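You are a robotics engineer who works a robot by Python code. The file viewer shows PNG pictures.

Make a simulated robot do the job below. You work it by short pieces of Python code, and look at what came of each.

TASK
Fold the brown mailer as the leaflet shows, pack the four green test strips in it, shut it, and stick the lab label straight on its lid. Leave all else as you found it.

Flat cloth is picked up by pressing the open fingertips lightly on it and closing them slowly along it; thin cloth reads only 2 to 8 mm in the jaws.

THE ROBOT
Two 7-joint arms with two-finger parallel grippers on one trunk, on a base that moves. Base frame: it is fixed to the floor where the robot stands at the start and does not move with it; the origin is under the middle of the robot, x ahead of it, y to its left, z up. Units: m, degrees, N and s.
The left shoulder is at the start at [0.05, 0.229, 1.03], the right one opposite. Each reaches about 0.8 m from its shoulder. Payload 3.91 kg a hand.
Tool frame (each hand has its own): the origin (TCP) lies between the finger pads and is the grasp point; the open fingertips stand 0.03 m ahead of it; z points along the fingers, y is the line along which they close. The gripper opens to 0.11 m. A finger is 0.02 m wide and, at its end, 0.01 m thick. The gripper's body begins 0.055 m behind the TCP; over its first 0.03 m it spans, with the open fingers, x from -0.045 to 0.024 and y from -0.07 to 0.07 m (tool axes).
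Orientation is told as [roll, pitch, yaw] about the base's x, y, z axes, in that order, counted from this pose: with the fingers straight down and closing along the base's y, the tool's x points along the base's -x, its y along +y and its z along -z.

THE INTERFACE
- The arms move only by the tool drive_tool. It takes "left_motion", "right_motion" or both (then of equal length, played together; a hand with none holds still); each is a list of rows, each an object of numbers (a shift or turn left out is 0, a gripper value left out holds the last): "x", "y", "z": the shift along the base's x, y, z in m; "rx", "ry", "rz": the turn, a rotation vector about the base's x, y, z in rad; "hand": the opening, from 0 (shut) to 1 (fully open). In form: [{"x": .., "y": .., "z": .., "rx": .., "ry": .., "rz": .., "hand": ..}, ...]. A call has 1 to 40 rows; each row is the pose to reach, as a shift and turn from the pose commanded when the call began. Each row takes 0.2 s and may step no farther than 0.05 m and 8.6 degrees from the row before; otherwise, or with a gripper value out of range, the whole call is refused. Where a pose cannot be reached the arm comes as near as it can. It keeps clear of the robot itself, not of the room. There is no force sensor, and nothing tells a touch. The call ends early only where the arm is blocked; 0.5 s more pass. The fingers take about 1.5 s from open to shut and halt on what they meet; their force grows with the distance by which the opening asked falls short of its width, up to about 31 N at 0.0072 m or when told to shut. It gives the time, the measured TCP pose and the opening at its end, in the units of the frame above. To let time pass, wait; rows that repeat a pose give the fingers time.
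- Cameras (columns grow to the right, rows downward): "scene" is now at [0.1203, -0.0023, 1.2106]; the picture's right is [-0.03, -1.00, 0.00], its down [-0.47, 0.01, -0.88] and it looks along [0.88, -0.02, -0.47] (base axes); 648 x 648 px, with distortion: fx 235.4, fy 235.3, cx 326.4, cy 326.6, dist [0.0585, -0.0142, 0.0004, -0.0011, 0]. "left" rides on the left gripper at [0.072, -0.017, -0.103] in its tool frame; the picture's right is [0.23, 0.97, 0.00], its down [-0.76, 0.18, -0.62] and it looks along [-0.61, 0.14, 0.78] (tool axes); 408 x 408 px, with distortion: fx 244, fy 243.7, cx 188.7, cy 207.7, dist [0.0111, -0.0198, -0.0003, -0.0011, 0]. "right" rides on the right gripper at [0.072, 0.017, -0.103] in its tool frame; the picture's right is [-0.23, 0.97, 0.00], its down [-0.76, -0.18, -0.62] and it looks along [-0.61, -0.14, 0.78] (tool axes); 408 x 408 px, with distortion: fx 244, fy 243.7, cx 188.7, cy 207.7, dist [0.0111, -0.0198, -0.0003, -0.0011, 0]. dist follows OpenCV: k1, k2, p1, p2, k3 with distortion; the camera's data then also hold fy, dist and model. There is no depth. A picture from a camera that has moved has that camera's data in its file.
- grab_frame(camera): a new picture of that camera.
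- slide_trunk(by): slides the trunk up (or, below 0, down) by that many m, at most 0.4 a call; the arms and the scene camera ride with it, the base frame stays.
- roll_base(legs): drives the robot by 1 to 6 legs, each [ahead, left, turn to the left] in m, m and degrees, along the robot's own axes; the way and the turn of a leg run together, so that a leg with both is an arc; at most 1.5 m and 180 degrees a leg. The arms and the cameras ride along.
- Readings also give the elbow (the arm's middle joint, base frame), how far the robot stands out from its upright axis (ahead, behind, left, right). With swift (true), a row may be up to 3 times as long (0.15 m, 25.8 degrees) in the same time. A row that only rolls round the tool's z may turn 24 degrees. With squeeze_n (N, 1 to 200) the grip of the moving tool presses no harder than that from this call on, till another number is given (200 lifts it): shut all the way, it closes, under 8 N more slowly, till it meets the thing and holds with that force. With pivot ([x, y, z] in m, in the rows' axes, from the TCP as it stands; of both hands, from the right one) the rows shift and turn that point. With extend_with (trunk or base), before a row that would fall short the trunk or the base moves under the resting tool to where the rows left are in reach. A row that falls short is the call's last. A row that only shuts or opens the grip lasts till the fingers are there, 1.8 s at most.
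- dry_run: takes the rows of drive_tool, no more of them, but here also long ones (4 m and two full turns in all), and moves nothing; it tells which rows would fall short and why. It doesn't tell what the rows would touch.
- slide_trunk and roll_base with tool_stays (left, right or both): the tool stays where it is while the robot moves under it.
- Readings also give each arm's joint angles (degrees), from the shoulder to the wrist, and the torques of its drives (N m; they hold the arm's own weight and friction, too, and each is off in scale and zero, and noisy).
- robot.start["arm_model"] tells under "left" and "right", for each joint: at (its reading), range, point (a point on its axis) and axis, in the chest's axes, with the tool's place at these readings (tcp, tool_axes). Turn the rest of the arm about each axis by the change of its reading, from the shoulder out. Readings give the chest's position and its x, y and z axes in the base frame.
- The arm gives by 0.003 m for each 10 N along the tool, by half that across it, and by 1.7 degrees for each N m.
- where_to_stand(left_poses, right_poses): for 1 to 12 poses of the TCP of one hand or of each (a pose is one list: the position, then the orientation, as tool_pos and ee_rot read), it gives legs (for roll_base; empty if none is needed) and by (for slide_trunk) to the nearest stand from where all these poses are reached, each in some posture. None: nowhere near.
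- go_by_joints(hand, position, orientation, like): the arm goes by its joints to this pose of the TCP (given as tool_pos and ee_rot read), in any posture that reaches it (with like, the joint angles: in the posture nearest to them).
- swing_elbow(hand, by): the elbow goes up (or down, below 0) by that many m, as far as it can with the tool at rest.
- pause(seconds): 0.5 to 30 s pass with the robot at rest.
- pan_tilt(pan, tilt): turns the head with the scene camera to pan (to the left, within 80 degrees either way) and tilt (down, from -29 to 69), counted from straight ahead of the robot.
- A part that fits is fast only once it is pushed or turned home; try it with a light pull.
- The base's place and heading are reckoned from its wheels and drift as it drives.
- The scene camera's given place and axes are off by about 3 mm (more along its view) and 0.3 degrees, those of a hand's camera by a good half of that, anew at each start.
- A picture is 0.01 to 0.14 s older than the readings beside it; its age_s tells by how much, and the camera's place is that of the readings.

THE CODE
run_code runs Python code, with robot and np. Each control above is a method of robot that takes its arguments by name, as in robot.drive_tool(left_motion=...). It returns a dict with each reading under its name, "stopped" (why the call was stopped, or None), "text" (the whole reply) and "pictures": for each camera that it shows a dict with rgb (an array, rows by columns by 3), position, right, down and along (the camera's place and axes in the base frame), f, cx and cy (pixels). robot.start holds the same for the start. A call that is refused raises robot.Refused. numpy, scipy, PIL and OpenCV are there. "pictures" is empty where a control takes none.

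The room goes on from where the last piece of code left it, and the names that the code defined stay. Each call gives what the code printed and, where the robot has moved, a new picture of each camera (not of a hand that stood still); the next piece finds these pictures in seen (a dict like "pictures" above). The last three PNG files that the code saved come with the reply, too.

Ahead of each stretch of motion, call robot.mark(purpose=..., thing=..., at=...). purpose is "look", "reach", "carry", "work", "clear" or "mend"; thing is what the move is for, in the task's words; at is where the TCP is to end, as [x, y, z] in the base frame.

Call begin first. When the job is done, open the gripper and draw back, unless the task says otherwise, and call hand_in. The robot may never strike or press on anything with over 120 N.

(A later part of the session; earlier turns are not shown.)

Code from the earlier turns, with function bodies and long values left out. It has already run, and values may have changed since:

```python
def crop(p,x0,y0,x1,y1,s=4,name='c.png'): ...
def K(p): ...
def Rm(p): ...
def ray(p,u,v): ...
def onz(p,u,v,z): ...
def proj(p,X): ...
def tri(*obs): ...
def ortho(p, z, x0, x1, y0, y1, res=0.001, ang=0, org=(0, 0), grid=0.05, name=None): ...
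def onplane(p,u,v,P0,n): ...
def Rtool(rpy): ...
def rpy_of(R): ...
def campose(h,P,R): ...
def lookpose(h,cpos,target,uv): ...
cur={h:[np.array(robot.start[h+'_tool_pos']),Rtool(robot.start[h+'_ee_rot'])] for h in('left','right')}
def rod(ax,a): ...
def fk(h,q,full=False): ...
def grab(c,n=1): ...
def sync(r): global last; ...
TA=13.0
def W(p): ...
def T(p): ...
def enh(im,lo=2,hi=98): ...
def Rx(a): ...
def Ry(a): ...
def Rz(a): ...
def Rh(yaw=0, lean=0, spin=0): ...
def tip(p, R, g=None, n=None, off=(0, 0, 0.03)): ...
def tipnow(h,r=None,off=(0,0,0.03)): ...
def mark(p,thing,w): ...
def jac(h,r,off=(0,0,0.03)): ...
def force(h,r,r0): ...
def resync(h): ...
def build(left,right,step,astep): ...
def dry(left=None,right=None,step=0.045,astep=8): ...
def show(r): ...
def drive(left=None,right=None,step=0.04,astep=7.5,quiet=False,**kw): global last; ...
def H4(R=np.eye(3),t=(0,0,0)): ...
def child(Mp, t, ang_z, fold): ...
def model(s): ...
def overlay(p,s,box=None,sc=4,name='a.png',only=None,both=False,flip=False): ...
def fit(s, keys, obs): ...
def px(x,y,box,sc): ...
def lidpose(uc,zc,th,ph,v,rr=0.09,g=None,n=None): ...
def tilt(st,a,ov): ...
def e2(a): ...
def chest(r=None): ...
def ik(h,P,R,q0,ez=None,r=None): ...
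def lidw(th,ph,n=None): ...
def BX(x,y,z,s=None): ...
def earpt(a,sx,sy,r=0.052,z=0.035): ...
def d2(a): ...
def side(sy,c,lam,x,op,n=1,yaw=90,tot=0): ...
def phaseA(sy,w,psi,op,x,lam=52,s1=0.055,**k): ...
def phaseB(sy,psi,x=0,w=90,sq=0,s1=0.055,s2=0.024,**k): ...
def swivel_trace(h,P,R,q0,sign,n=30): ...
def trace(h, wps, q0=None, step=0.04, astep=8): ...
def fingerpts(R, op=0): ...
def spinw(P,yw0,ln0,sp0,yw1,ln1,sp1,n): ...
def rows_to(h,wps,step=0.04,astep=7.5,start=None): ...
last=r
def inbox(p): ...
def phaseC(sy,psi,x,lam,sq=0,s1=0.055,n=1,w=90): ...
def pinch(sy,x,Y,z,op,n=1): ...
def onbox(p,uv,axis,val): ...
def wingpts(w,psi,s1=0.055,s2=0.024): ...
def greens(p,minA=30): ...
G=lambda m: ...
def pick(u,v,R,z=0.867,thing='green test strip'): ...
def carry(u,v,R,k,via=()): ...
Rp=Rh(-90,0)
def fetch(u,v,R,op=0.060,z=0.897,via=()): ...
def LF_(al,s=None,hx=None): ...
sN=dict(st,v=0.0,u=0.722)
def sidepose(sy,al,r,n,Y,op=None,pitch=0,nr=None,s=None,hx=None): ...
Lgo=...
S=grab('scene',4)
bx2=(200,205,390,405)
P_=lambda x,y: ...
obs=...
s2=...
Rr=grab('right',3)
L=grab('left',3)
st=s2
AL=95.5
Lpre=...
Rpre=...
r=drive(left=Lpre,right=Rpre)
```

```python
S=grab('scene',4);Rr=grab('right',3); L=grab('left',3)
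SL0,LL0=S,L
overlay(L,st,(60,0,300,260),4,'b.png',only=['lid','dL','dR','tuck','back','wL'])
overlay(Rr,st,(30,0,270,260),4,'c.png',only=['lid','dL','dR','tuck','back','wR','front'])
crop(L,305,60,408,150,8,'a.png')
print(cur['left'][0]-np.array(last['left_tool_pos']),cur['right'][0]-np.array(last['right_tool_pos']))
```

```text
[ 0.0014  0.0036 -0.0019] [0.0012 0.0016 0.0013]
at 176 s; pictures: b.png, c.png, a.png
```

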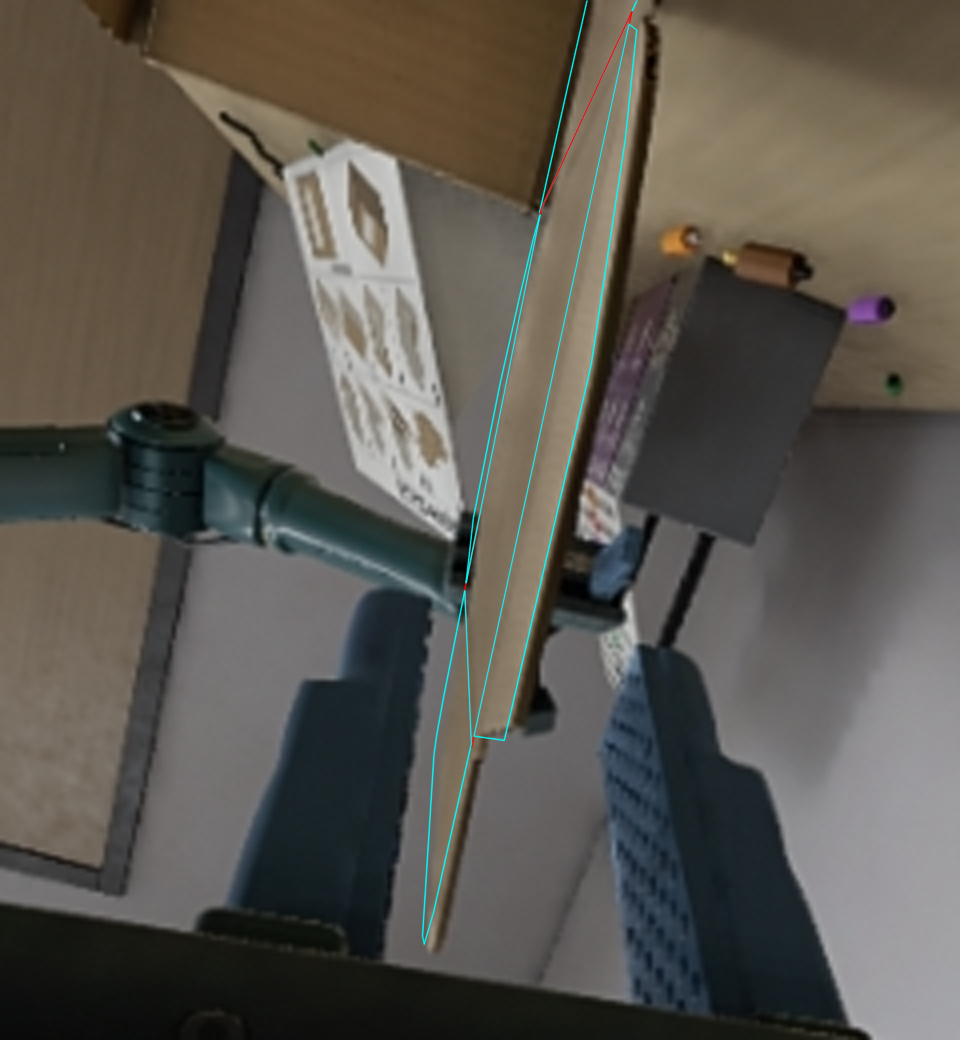

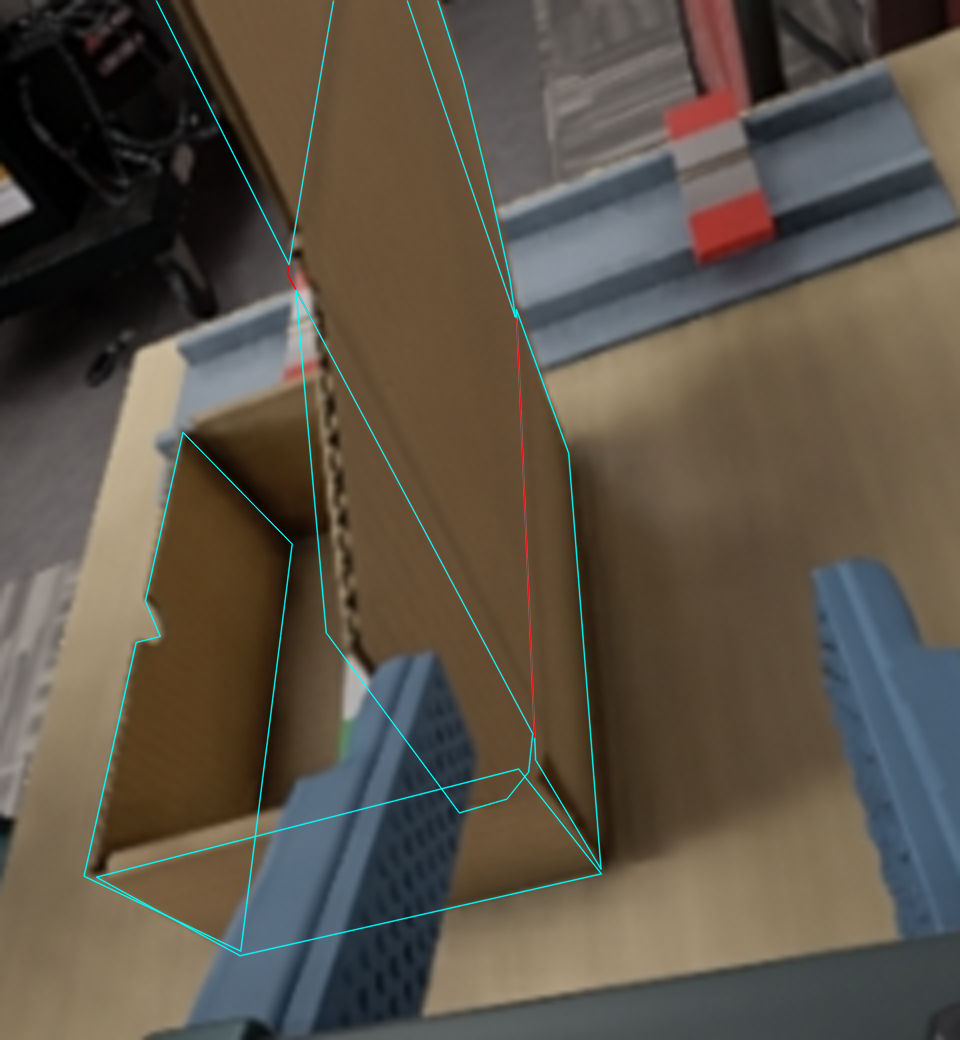

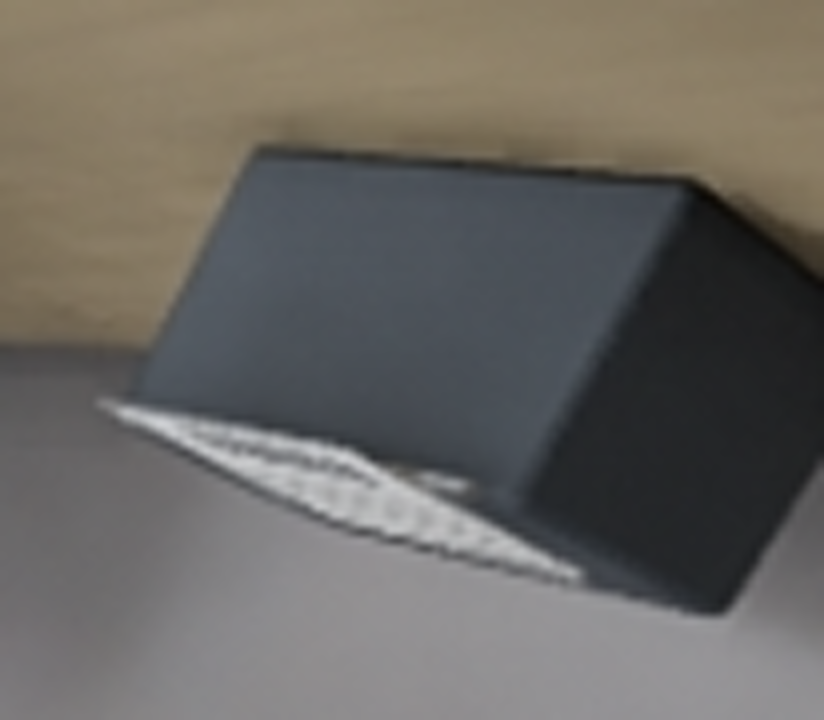

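```python
st['u']+=0.0015
OFF={1:np.array([0.0022,0.0025,-0.0012]),-1:np.array([0.0014,0.0012,0.0008])}
def sidepose(sy,al,r,n,Y,op=None,pitch=0,nr=None,s=None,hx=None):
    H,rh,nh,yh=LF_(al,s,hx); Yh=-sy*yh; p=np.radians(pitch)
    z=np.cos(p)*Yh-np.sin(p)*rh; x=np.cos(p)*rh+np.sin(p)*Yh
    if sy>0: x=-x
    R=np.column_stack([x,np.cross(z,x),z])
    return tip(H+r*rh+n*nh+sy*0.107*yh+Y*Yh+OFF[sy],R,None if op is None else G(op),nr)
def inlid(h,al=None,s=None):
    sy=1 if h=='left' else -1
    H,rh,nh,yh=LF_(AL if al is None else al,s); d=tipnow(h)-H
    return np.round([d@rh,d@nh,0.107-sy*(d@yh)],4)
def flappt(th,s):
    t=np.radians(th); return s*np.array([np.sin(t),-np.cos(t)])+0.0013*np.array([-np.cos(t),-np.sin(t)])
RR=0.12
Lin=[sidepose(1,AL,0.105,0,-0.045,0.024,pitch=4,nr=2),sidepose(1,AL,0.105,0,0.004,0.014,nr=2),(None,None,0.0,1)]
Rin=[sidepose(-1,AL,RR,-0.050,-0.06,0.048,pitch=10,nr=2),sidepose(-1,AL,RR,-0.045,-0.039,0.042,nr=2),(None,None,G(0.042),1)]
mark('reach','brown mailer',Lin[1])
r=drive(left=Lin,right=Rin); r0=r
print(inlid('left'),inlid('right'))
assert r['left_opening']<0.005
sw=[]
for th in (15,32,50,68,85):
    n,Y=flappt(th,0.039); w=0.042
    sw.append(sidepose(-1,AL,RR,n-0.009-w/2,Y+0.003*min(1,th/68),w,nr=1))
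for th,w,wa in ((100,0.037,0.037),(114,0.033,0.033),(127,0.028,0.029),(138,0.0225,0.0245),(148,0.016,0.0183)):
    n,Y=flappt(th,0.030)
    sw.append(sidepose(-1,AL,RR,n-wa/2,Y+0.003,w,nr=1))
mark('work','brown mailer',sw[-1])
r=drive(right=sw)
print(inlid('left'),inlid('right'))
```

```text
t 177.7 stopped None
  left tip [0.8152 0.1023 1.0322] cmd [0.8183 0.1029 1.0311] open 0.0025 q [45.2, 47.1, -44.8, 69.5, 150.7, -79.0, -86.9] tau [12.81, 5.68, 4.96, 2.32, 0.89, -0.05, 0.02]
  right tip [ 0.8607 -0.1464  1.0424] cmd [ 0.8611 -0.1479  1.0437] open 0.0417 q [52.1, 32.2, -49.1, 66.4, 143.4, -67.6, 97.7] tau [14.34, 2.18, 5.05, 3.97, 0.99, -0.24, -0.25]
[0.1048 0.0009 0.0022] [ 0.1196 -0.046  -0.0364]
t 180.2 stopped None
  left tip [0.8162 0.1018 1.032 ] cmd [0.8183 0.1029 1.0311] open 0.0028 q [45.7, 47.2, -45.2, 69.5, 150.1, -79.3, -86.6] tau [11.98, 5.5, 4.5, 2.66, 0.93, 0.39, 0.14]
  right tip [ 0.8071 -0.0823  1.0482] cmd [ 0.8092 -0.0805  1.0488] open 0.0159 q [47.0, 33.0, -50.9, 84.3, 138.9, -53.5, 103.6] tau [13.19, -0.69, 5.17, 4.27, 0.92, -0.02, -0.29]
[ 0.1046 -0.0001  0.0026] [0.1202 0.0086 0.0272]
at 180 s; pictures: scene, right, left
```

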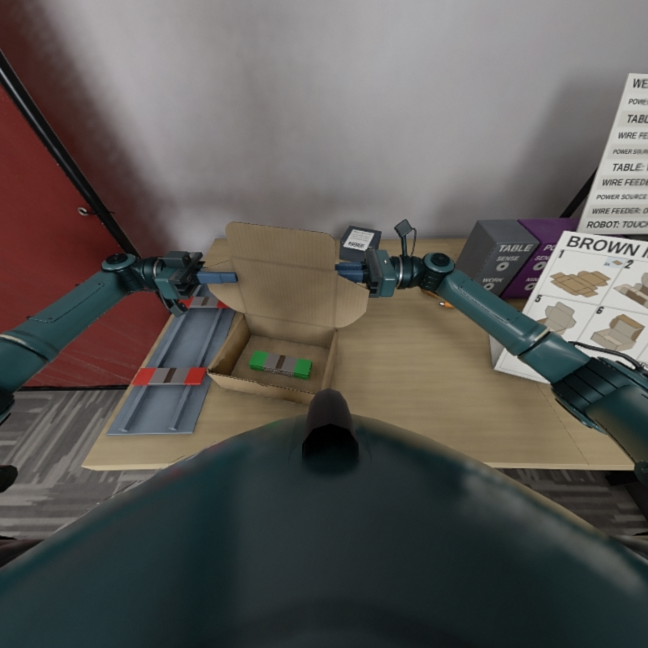

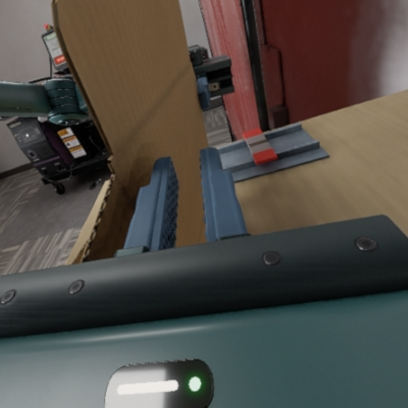

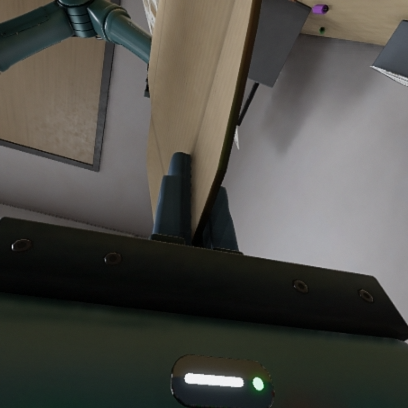

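```python
S=grab('scene',4);Rr=grab('right',3); L=grab('left',3)
bx2=(185,205,385,415)
s2=dict(st,u=0.695,v=0.025,yaw=-14,dL=14,dR=25)
overlay(S,s2,bx2,5,'a.png')
crop(S,*bx2,5,'b.png')
ortho(S,0.853,0.50,1.02,-0.15,0.37,res=0.0006,ang=TA,name='o.png')
```

```text
at 180 s; pictures: a.png, b.png, o.png
```

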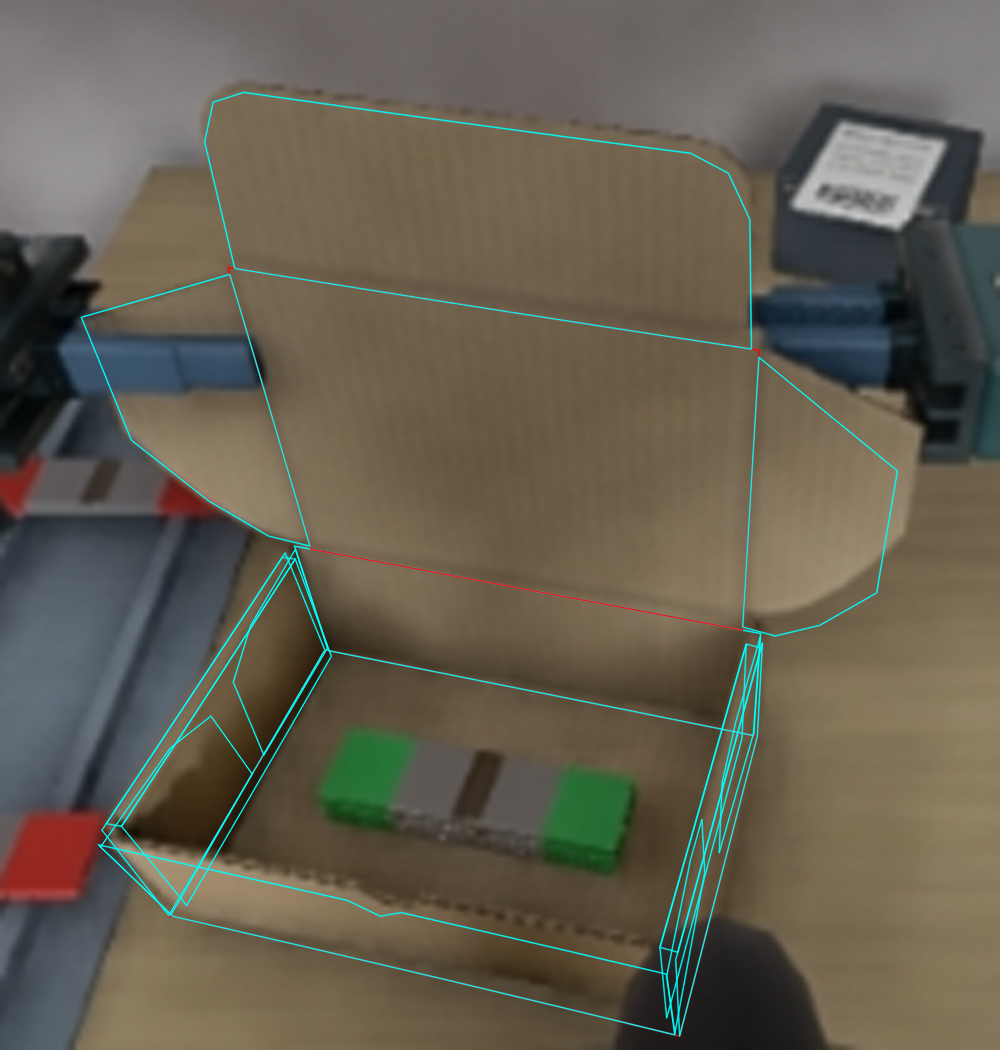

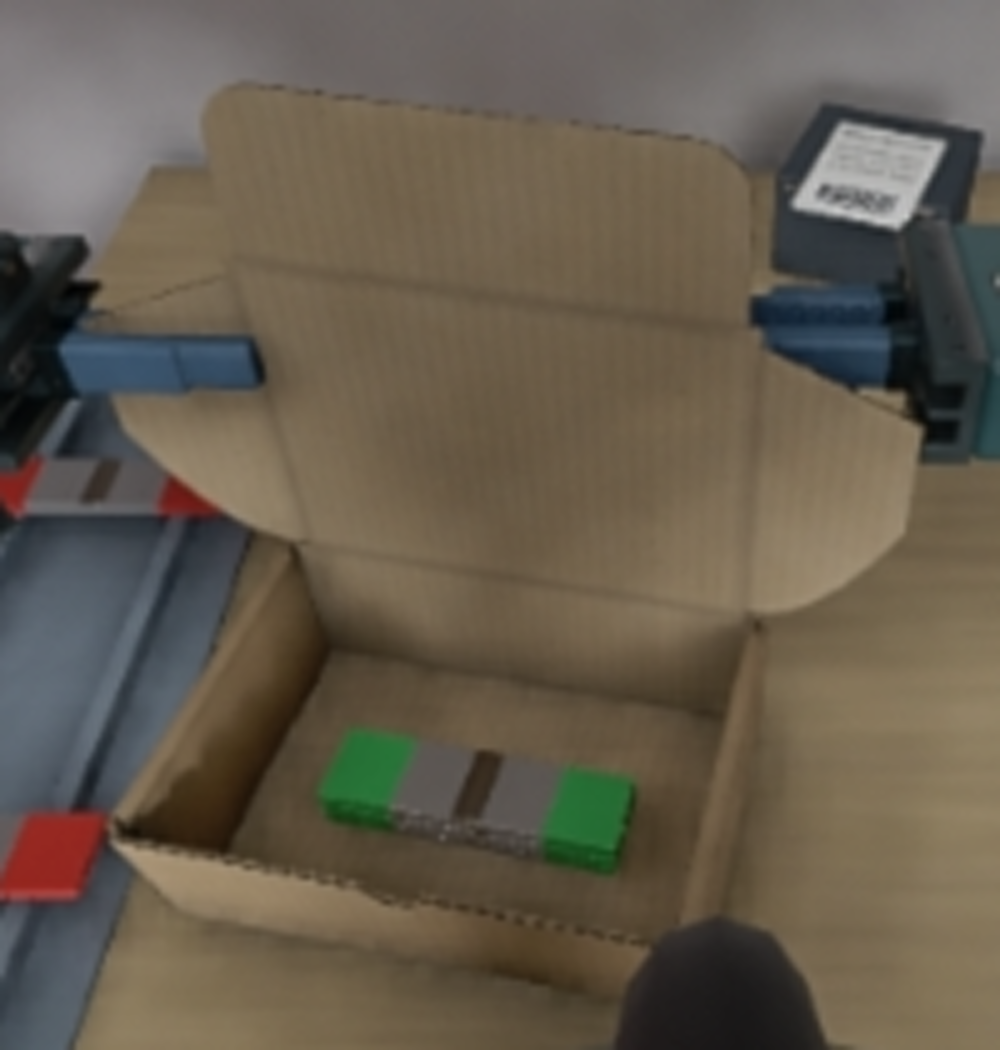

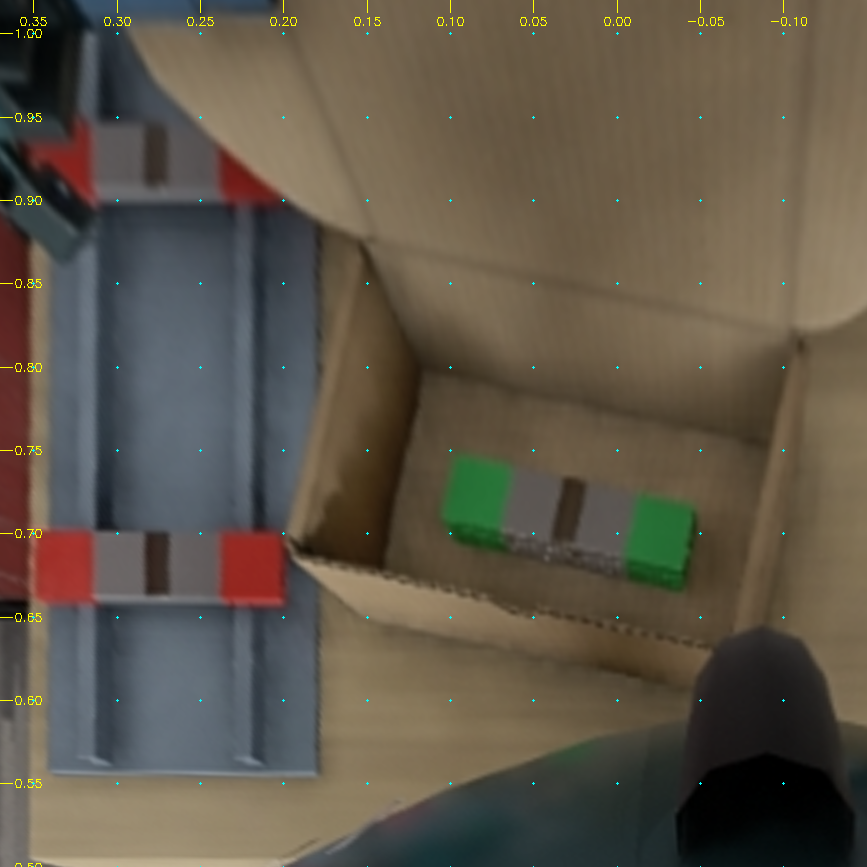

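```python
P_=lambda x,y: px(x,y,bx2,5)
obs=[(S,'dR',4,*P_(924,430)),(S,'dR',3,*P_(906,533)),(S,'lid',1,*P_(761,332)),(S,'lid',2,*P_(232,258)),(S,'base',3,*P_(180,908)),(S,'front',3,*P_(399,906)),(S,'lid',0,*P_(745,612)),(S,'lid',3,*P_(308,543)),(S,'front',1,*P_(113,838))]
s2=fit(s2,['u','v','yaw','lid','back','dR','front'],obs)
s2['dL']=-s2['yaw']
overlay(S,s2,bx2,5,'a.png')
overlay(L,s2,(60,0,300,260),4,'b.png',only=['lid','dL','dR','tuck','back','wL'])
overlay(Rr,s2,(30,0,270,260),4,'c.png',only=['lid','dL','dR','tuck','back','wR','front'])
al=180-s2['back']-s2['lid']; print(al,inlid('left',al,s2),inlid('right',al,s2))
```

```text
{'u': 0.7013, 'v': 0.0212, 'yaw': -12.4761, 'lid': -0.9849, 'back': 85.6898, 'dR': 5.5046, 'front': 84.8603} res [-0.3 -2.1 -1.1  1.6  0.4  0.4 -0.2  0.6  0.3  0.2 -0.4 -0.5  0.3  0.2
  1.3 -0.1 -0.   0.3]
95.29511283045149 [ 0.1048 -0.0022  0.0035] [ 0.1239 -0.0314  0.0288]
at 180 s; pictures: a.png, b.png, c.png
```

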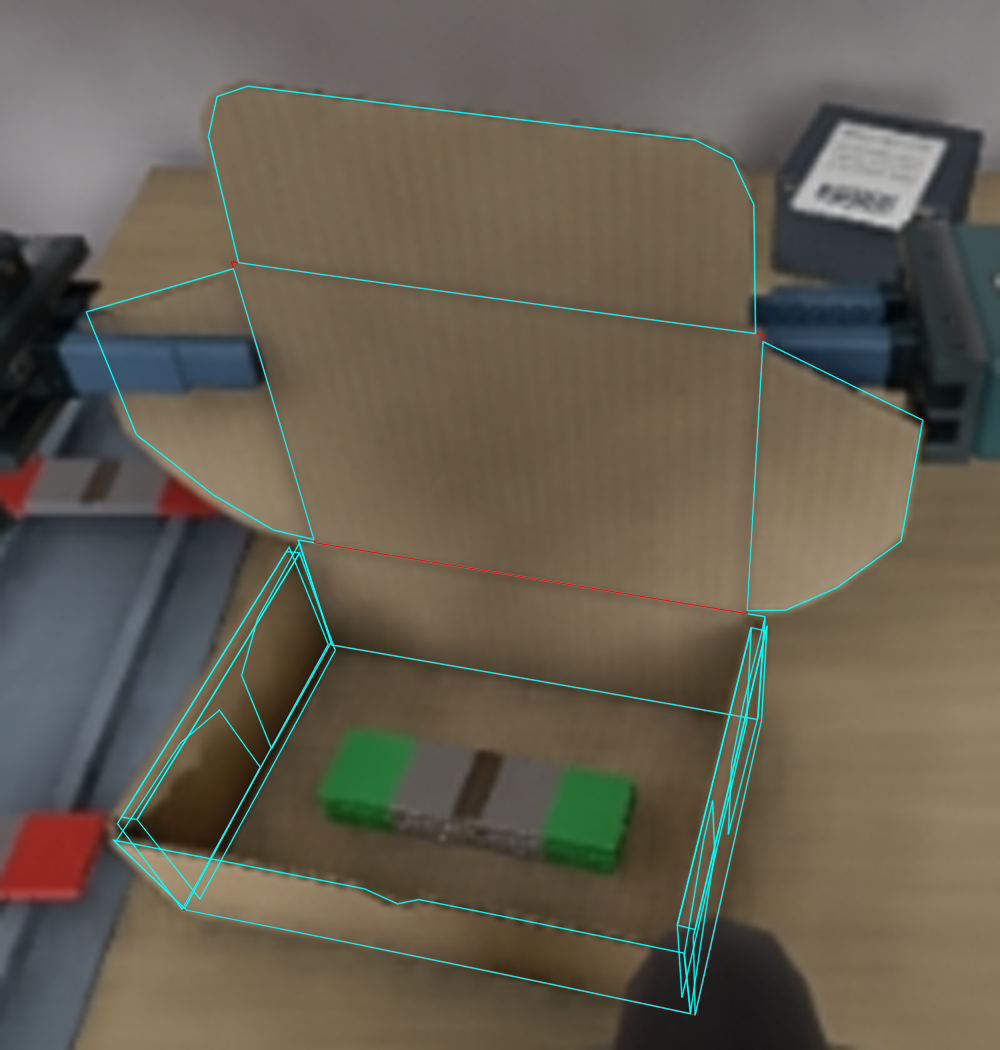

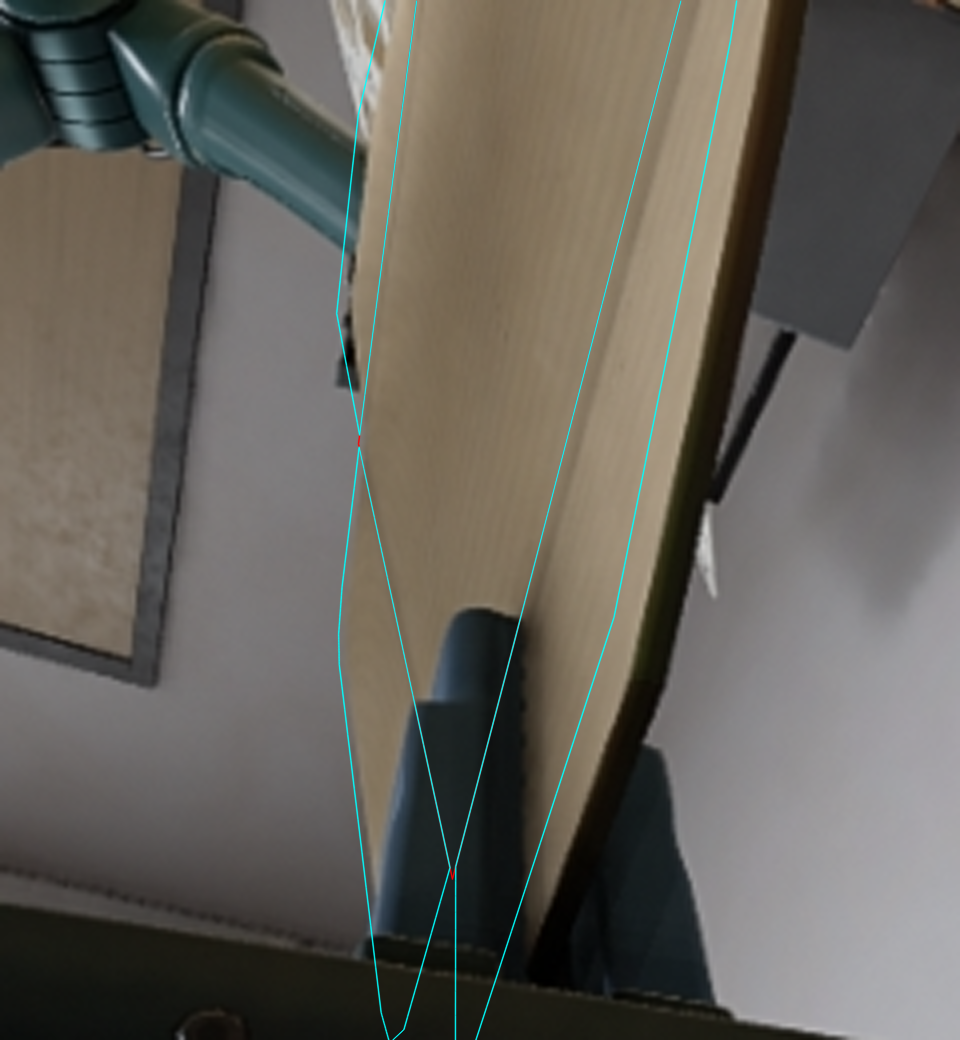

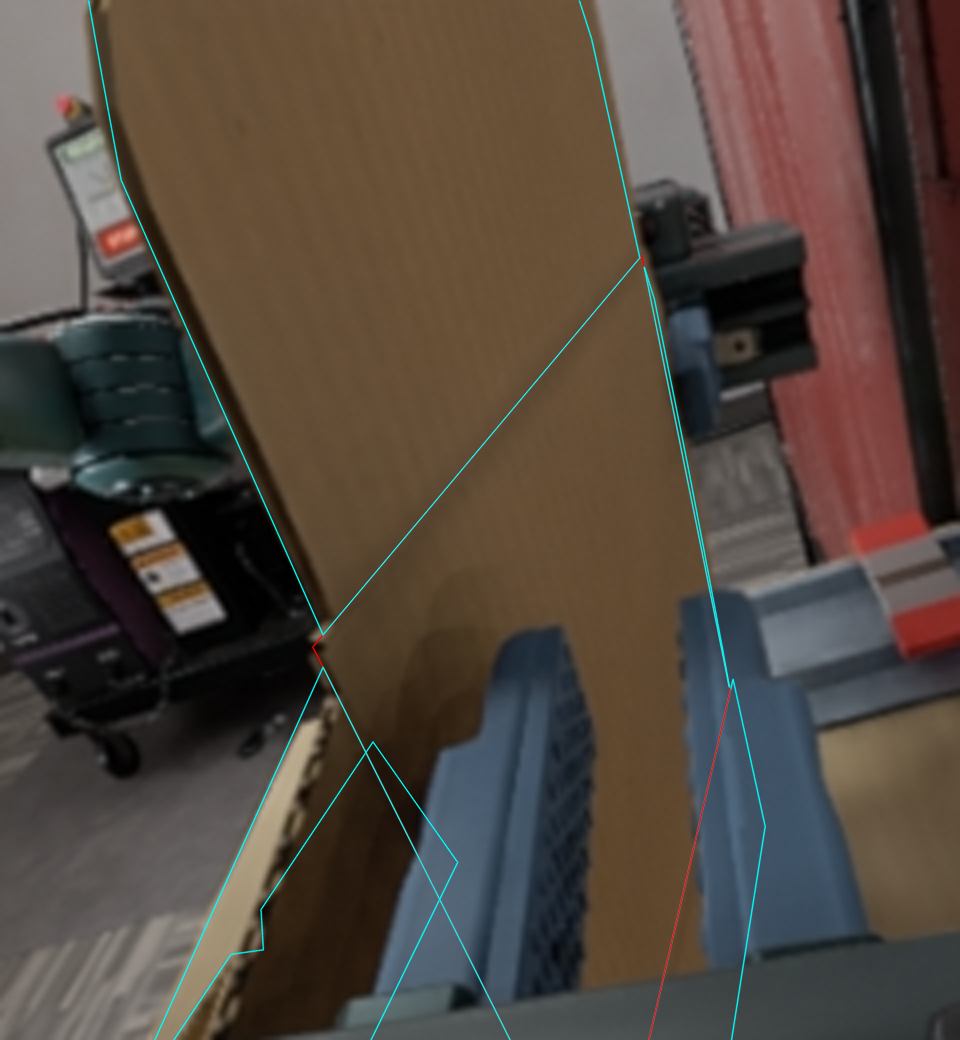

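```python
st=dict(s2); st['u']+=0.001; st['yaw']=-12.9; AL=95.3
Ra=[sidepose(-1,AL,0.15,-0.032,0.0,0.02,pitch=12),sidepose(-1,AL,0.19,-0.022,-0.024,0.026,pitch=25),sidepose(-1,AL,0.192,0,-0.022,0.026,pitch=25,nr=1),sidepose(-1,AL,0.156,0,0.055,0.018,pitch=25,nr=3),(None,None,0.0,1)]
mark('mend','brown mailer',Ra[-2])
r=drive(right=Ra)
print(inlid('right'))
assert r['right_opening']<0.005
r=drive(left=[(None,None,G(0.03),1)],quiet=True)
Rb=[];Lb=[]
for k in range(1,5):
    f=k/4; s=dict(st,yaw=-12.9*(1-f))
    Rb.append(sidepose(-1,AL,0.156,0,0.055,None,pitch=25,nr=1,s=s))
    w=sidepose(1,AL,0.105,0.011*f,0.003-0.057*f,0.03,nr=1,s=s)
    w0=sidepose(1,AL,0.105,0,0,0.03,nr=1,s=dict(st,yaw=0))
    # keep the left hand's orientation square to the table
    Rl=w0[1]; Pl=w[0]+w[1]@np.array([0,0,0.03])-Rl@np.array([0,0,0.03])
    Lb.append((Pl,Rl)+tuple(w[2:]))
st['yaw']=0.0; st['dL']=0; st['dR']=13
mark('mend','brown mailer',Rb[-1])
r=drive(left=Lb,right=Rb)
print(inlid('left'),inlid('right'))
```

```text
t 183.0 stopped None
  left tip [0.8157 0.1017 1.032 ] cmd [0.8183 0.1029 1.0311] open 0.0028 q [45.7, 47.2, -45.1, 69.5, 150.2, -79.4, -86.7] tau [11.67, 4.61, 4.52, 2.05, 0.9, 0.55, 0.17]
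  right tip [ 0.7857 -0.0522  1.0819] cmd [ 0.787  -0.05    1.0839] open 0.0027 q [72.4, 40.3, -71.8, 104.8, 105.7, -38.9, 156.0] tau [12.16, -0.11, 6.84, 2.07, 0.64, 0.4, -0.19]
[ 0.1548 -0.0004  0.054 ]
t 185.1 stopped None
  left tip [0.7835 0.1835 1.0331] cmd [0.7862 0.1847 1.0322] open 0.0298 q [34.6, 51.5, -28.1, 68.5, 146.7, -90.3, -85.1] tau [11.11, 7.51, 4.29, 2.63, 0.83, -0.09, 0.01]
  right tip [ 0.7988 -0.0298  1.083 ] cmd [ 0.8011 -0.0296  1.0839] open 0.0027 q [71.6, 30.6, -67.9, 88.8, 119.4, -52.7, 135.1] tau [14.74, 0.24, 7.08, 2.68, 1.01, 0.21, -0.28]
[ 0.1047  0.0115 -0.0553] [0.1558 0.0009 0.0559]
at 185 s; pictures: scene, right, left
```

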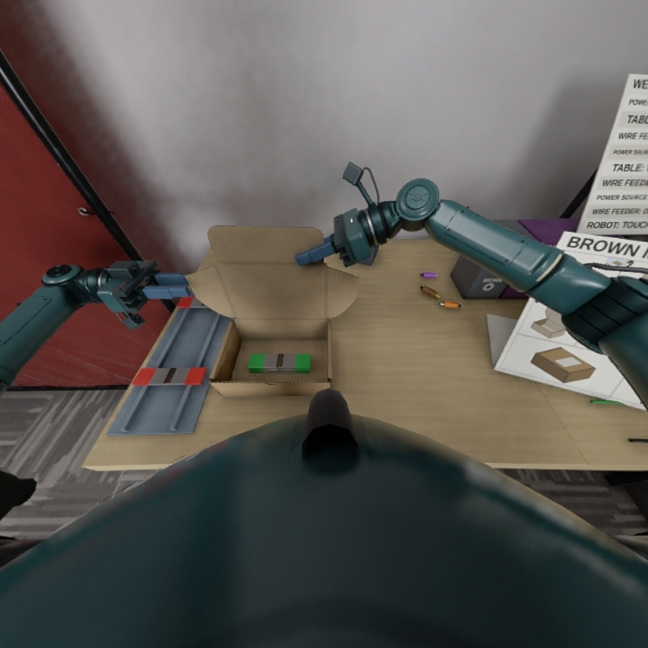

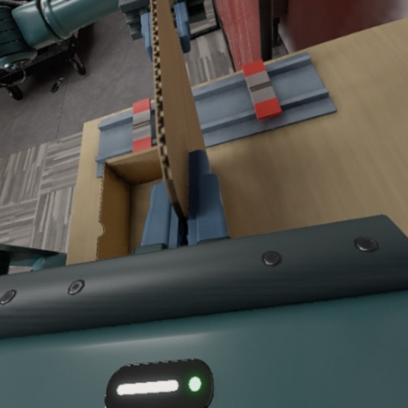

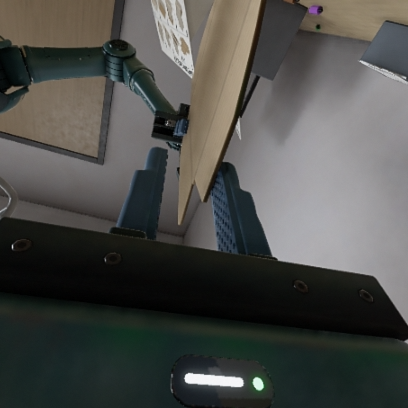

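```python
S=grab('scene',4);Rr=grab('right',3); L=grab('left',3)
bx2=(175,205,375,415)
overlay(S,st,bx2,5,'a.png')
overlay(L,st,(60,0,300,260),4,'b.png',only=['lid','dL','dR','tuck','back','wL'])
overlay(Rr,st,(60,0,300,260),4,'c.png',only=['lid','dL','dR','tuck','back','wL','front'])
```

```text
at 185 s; pictures: a.png, b.png, c.png
```

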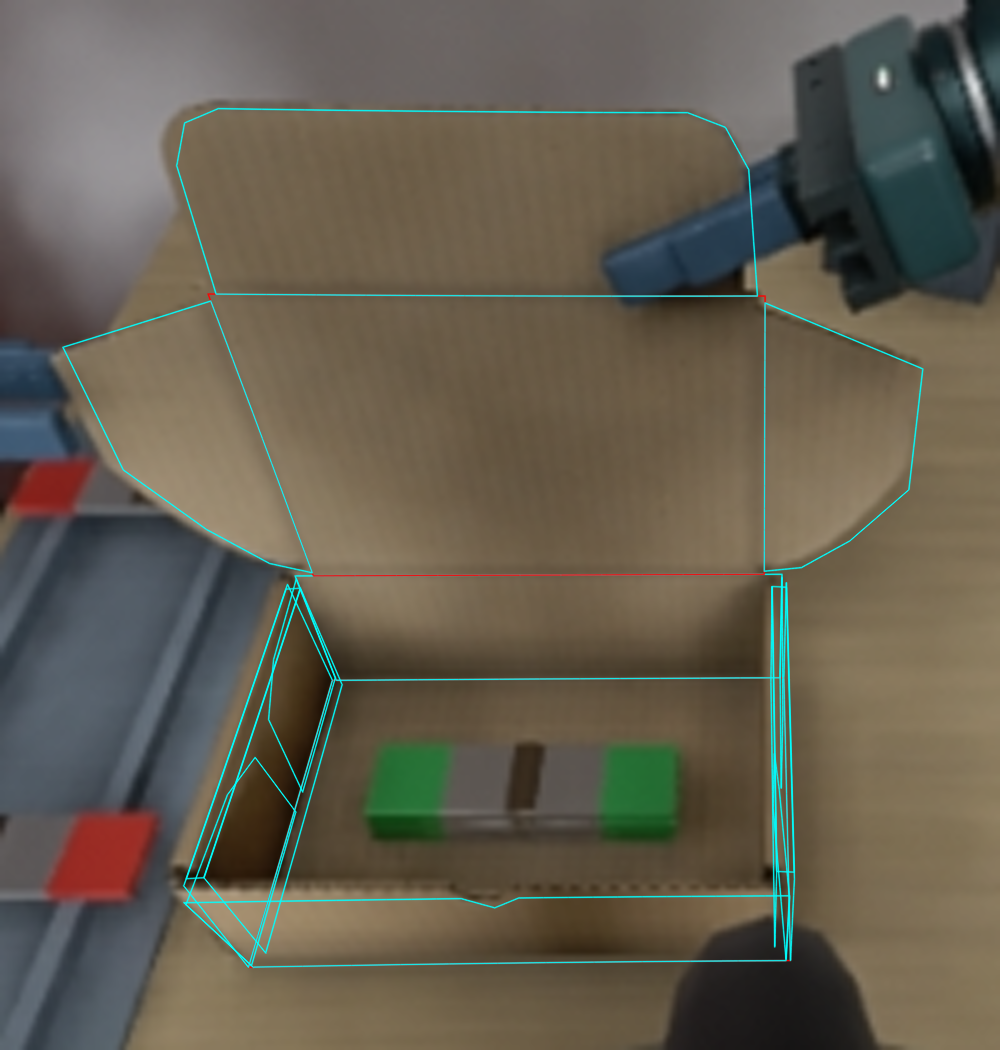

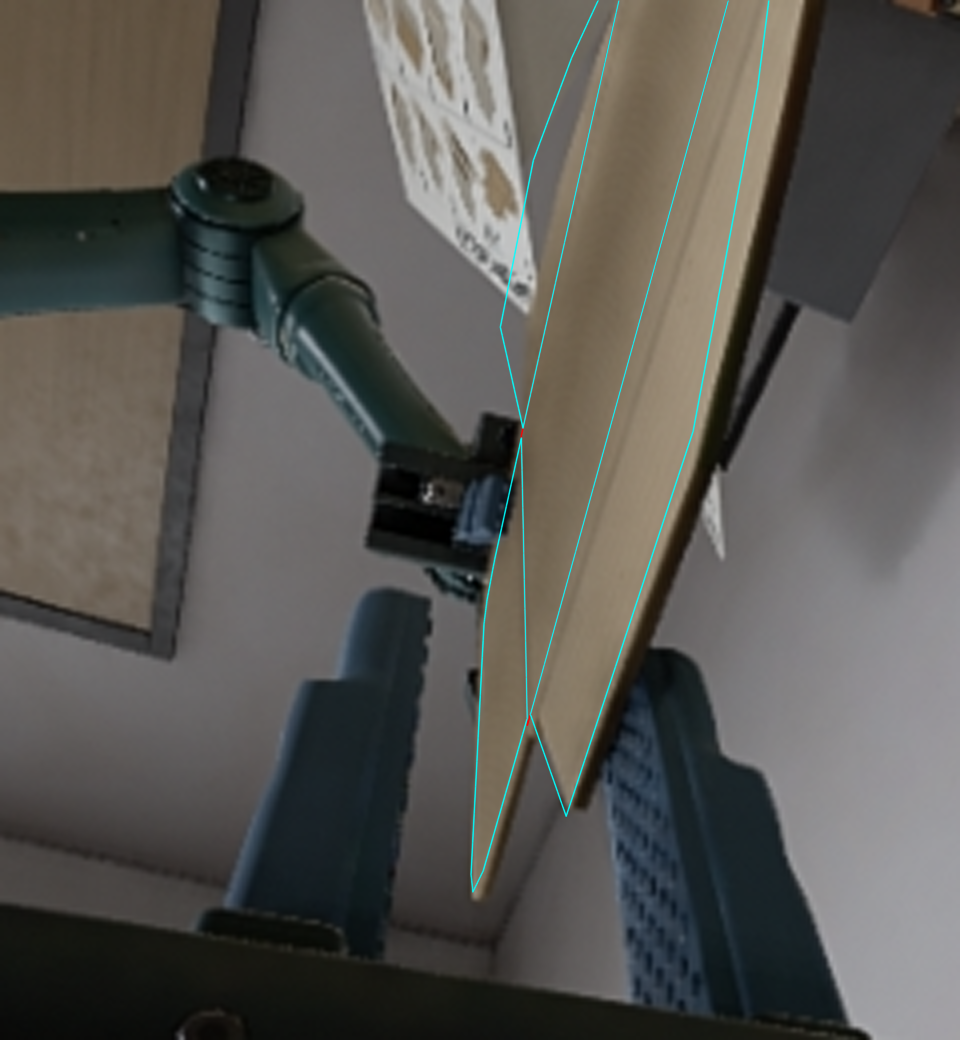

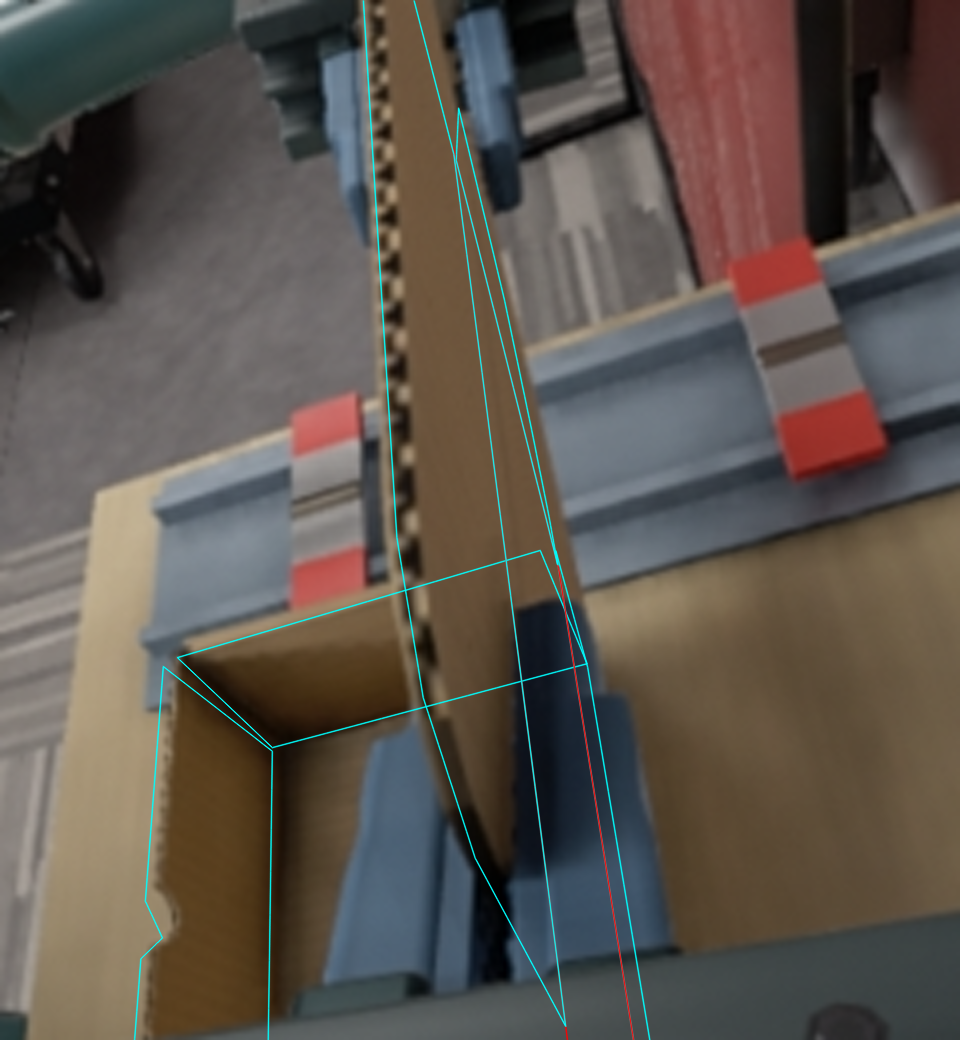

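```python
st['u']+=0.0015; st['v']+=0.0015; st['yaw']=-0.3; st['front']=86.5; st['dR']=6
w=0.03; sw=[]
for th in (0,14,28,43,58,73,88):
    n,Y=flappt(th,0.051)
    sw.append(sidepose(1,AL,0.102,n+w/2+0.003*np.sin(np.radians(2*th)),Y+0.002*min(1,th/58),None,nr=1))
for th in (102,116,129,141,150,156):
    n,Y=flappt(th,0.043)
    sw.append(sidepose(1,AL,0.102,n+0.009+w/2,Y+0.003,None,nr=1))
mark('work','brown mailer',sw[-1])
r=drive(left=sw)
print(inlid('left'),inlid('right'))
S=grab('scene',4);Rr=grab('right',3); L=grab('left',3)
s2=dict(st,dL=150)
overlay(S,s2,bx2,5,'a.png')
overlay(L,s2,(60,0,300,260),4,'b.png',only=['lid','dL','dR','tuck','back','wL'])
overlay(Rr,s2,(60,0,300,260),4,'c.png',only=['lid','dL','dR','tuck','back','wL','front'])
```

```text
t 187.9 stopped None
  left tip [0.7522 0.0933 1.0343] cmd [0.7562 0.0902 1.0321] open 0.0282 q [24.6, 48.1, -22.7, 88.9, 140.6, -76.1, -78.4] tau [10.45, 3.41, 2.75, 3.27, 0.08, 1.55, 0.08]
  right tip [ 0.8039 -0.0352  1.0836] cmd [ 0.8011 -0.0296  1.0839] open 0.0027 q [71.8, 31.3, -67.7, 88.8, 119.2, -52.7, 135.3] tau [15.26, -6.48, 7.18, 6.94, 2.22, 0.3, -0.37]
[0.1029 0.0447 0.0362] [ 0.1568 -0.003   0.0496]
at 188 s; pictures: scene, right, left, a.png, b.png, c.png
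```

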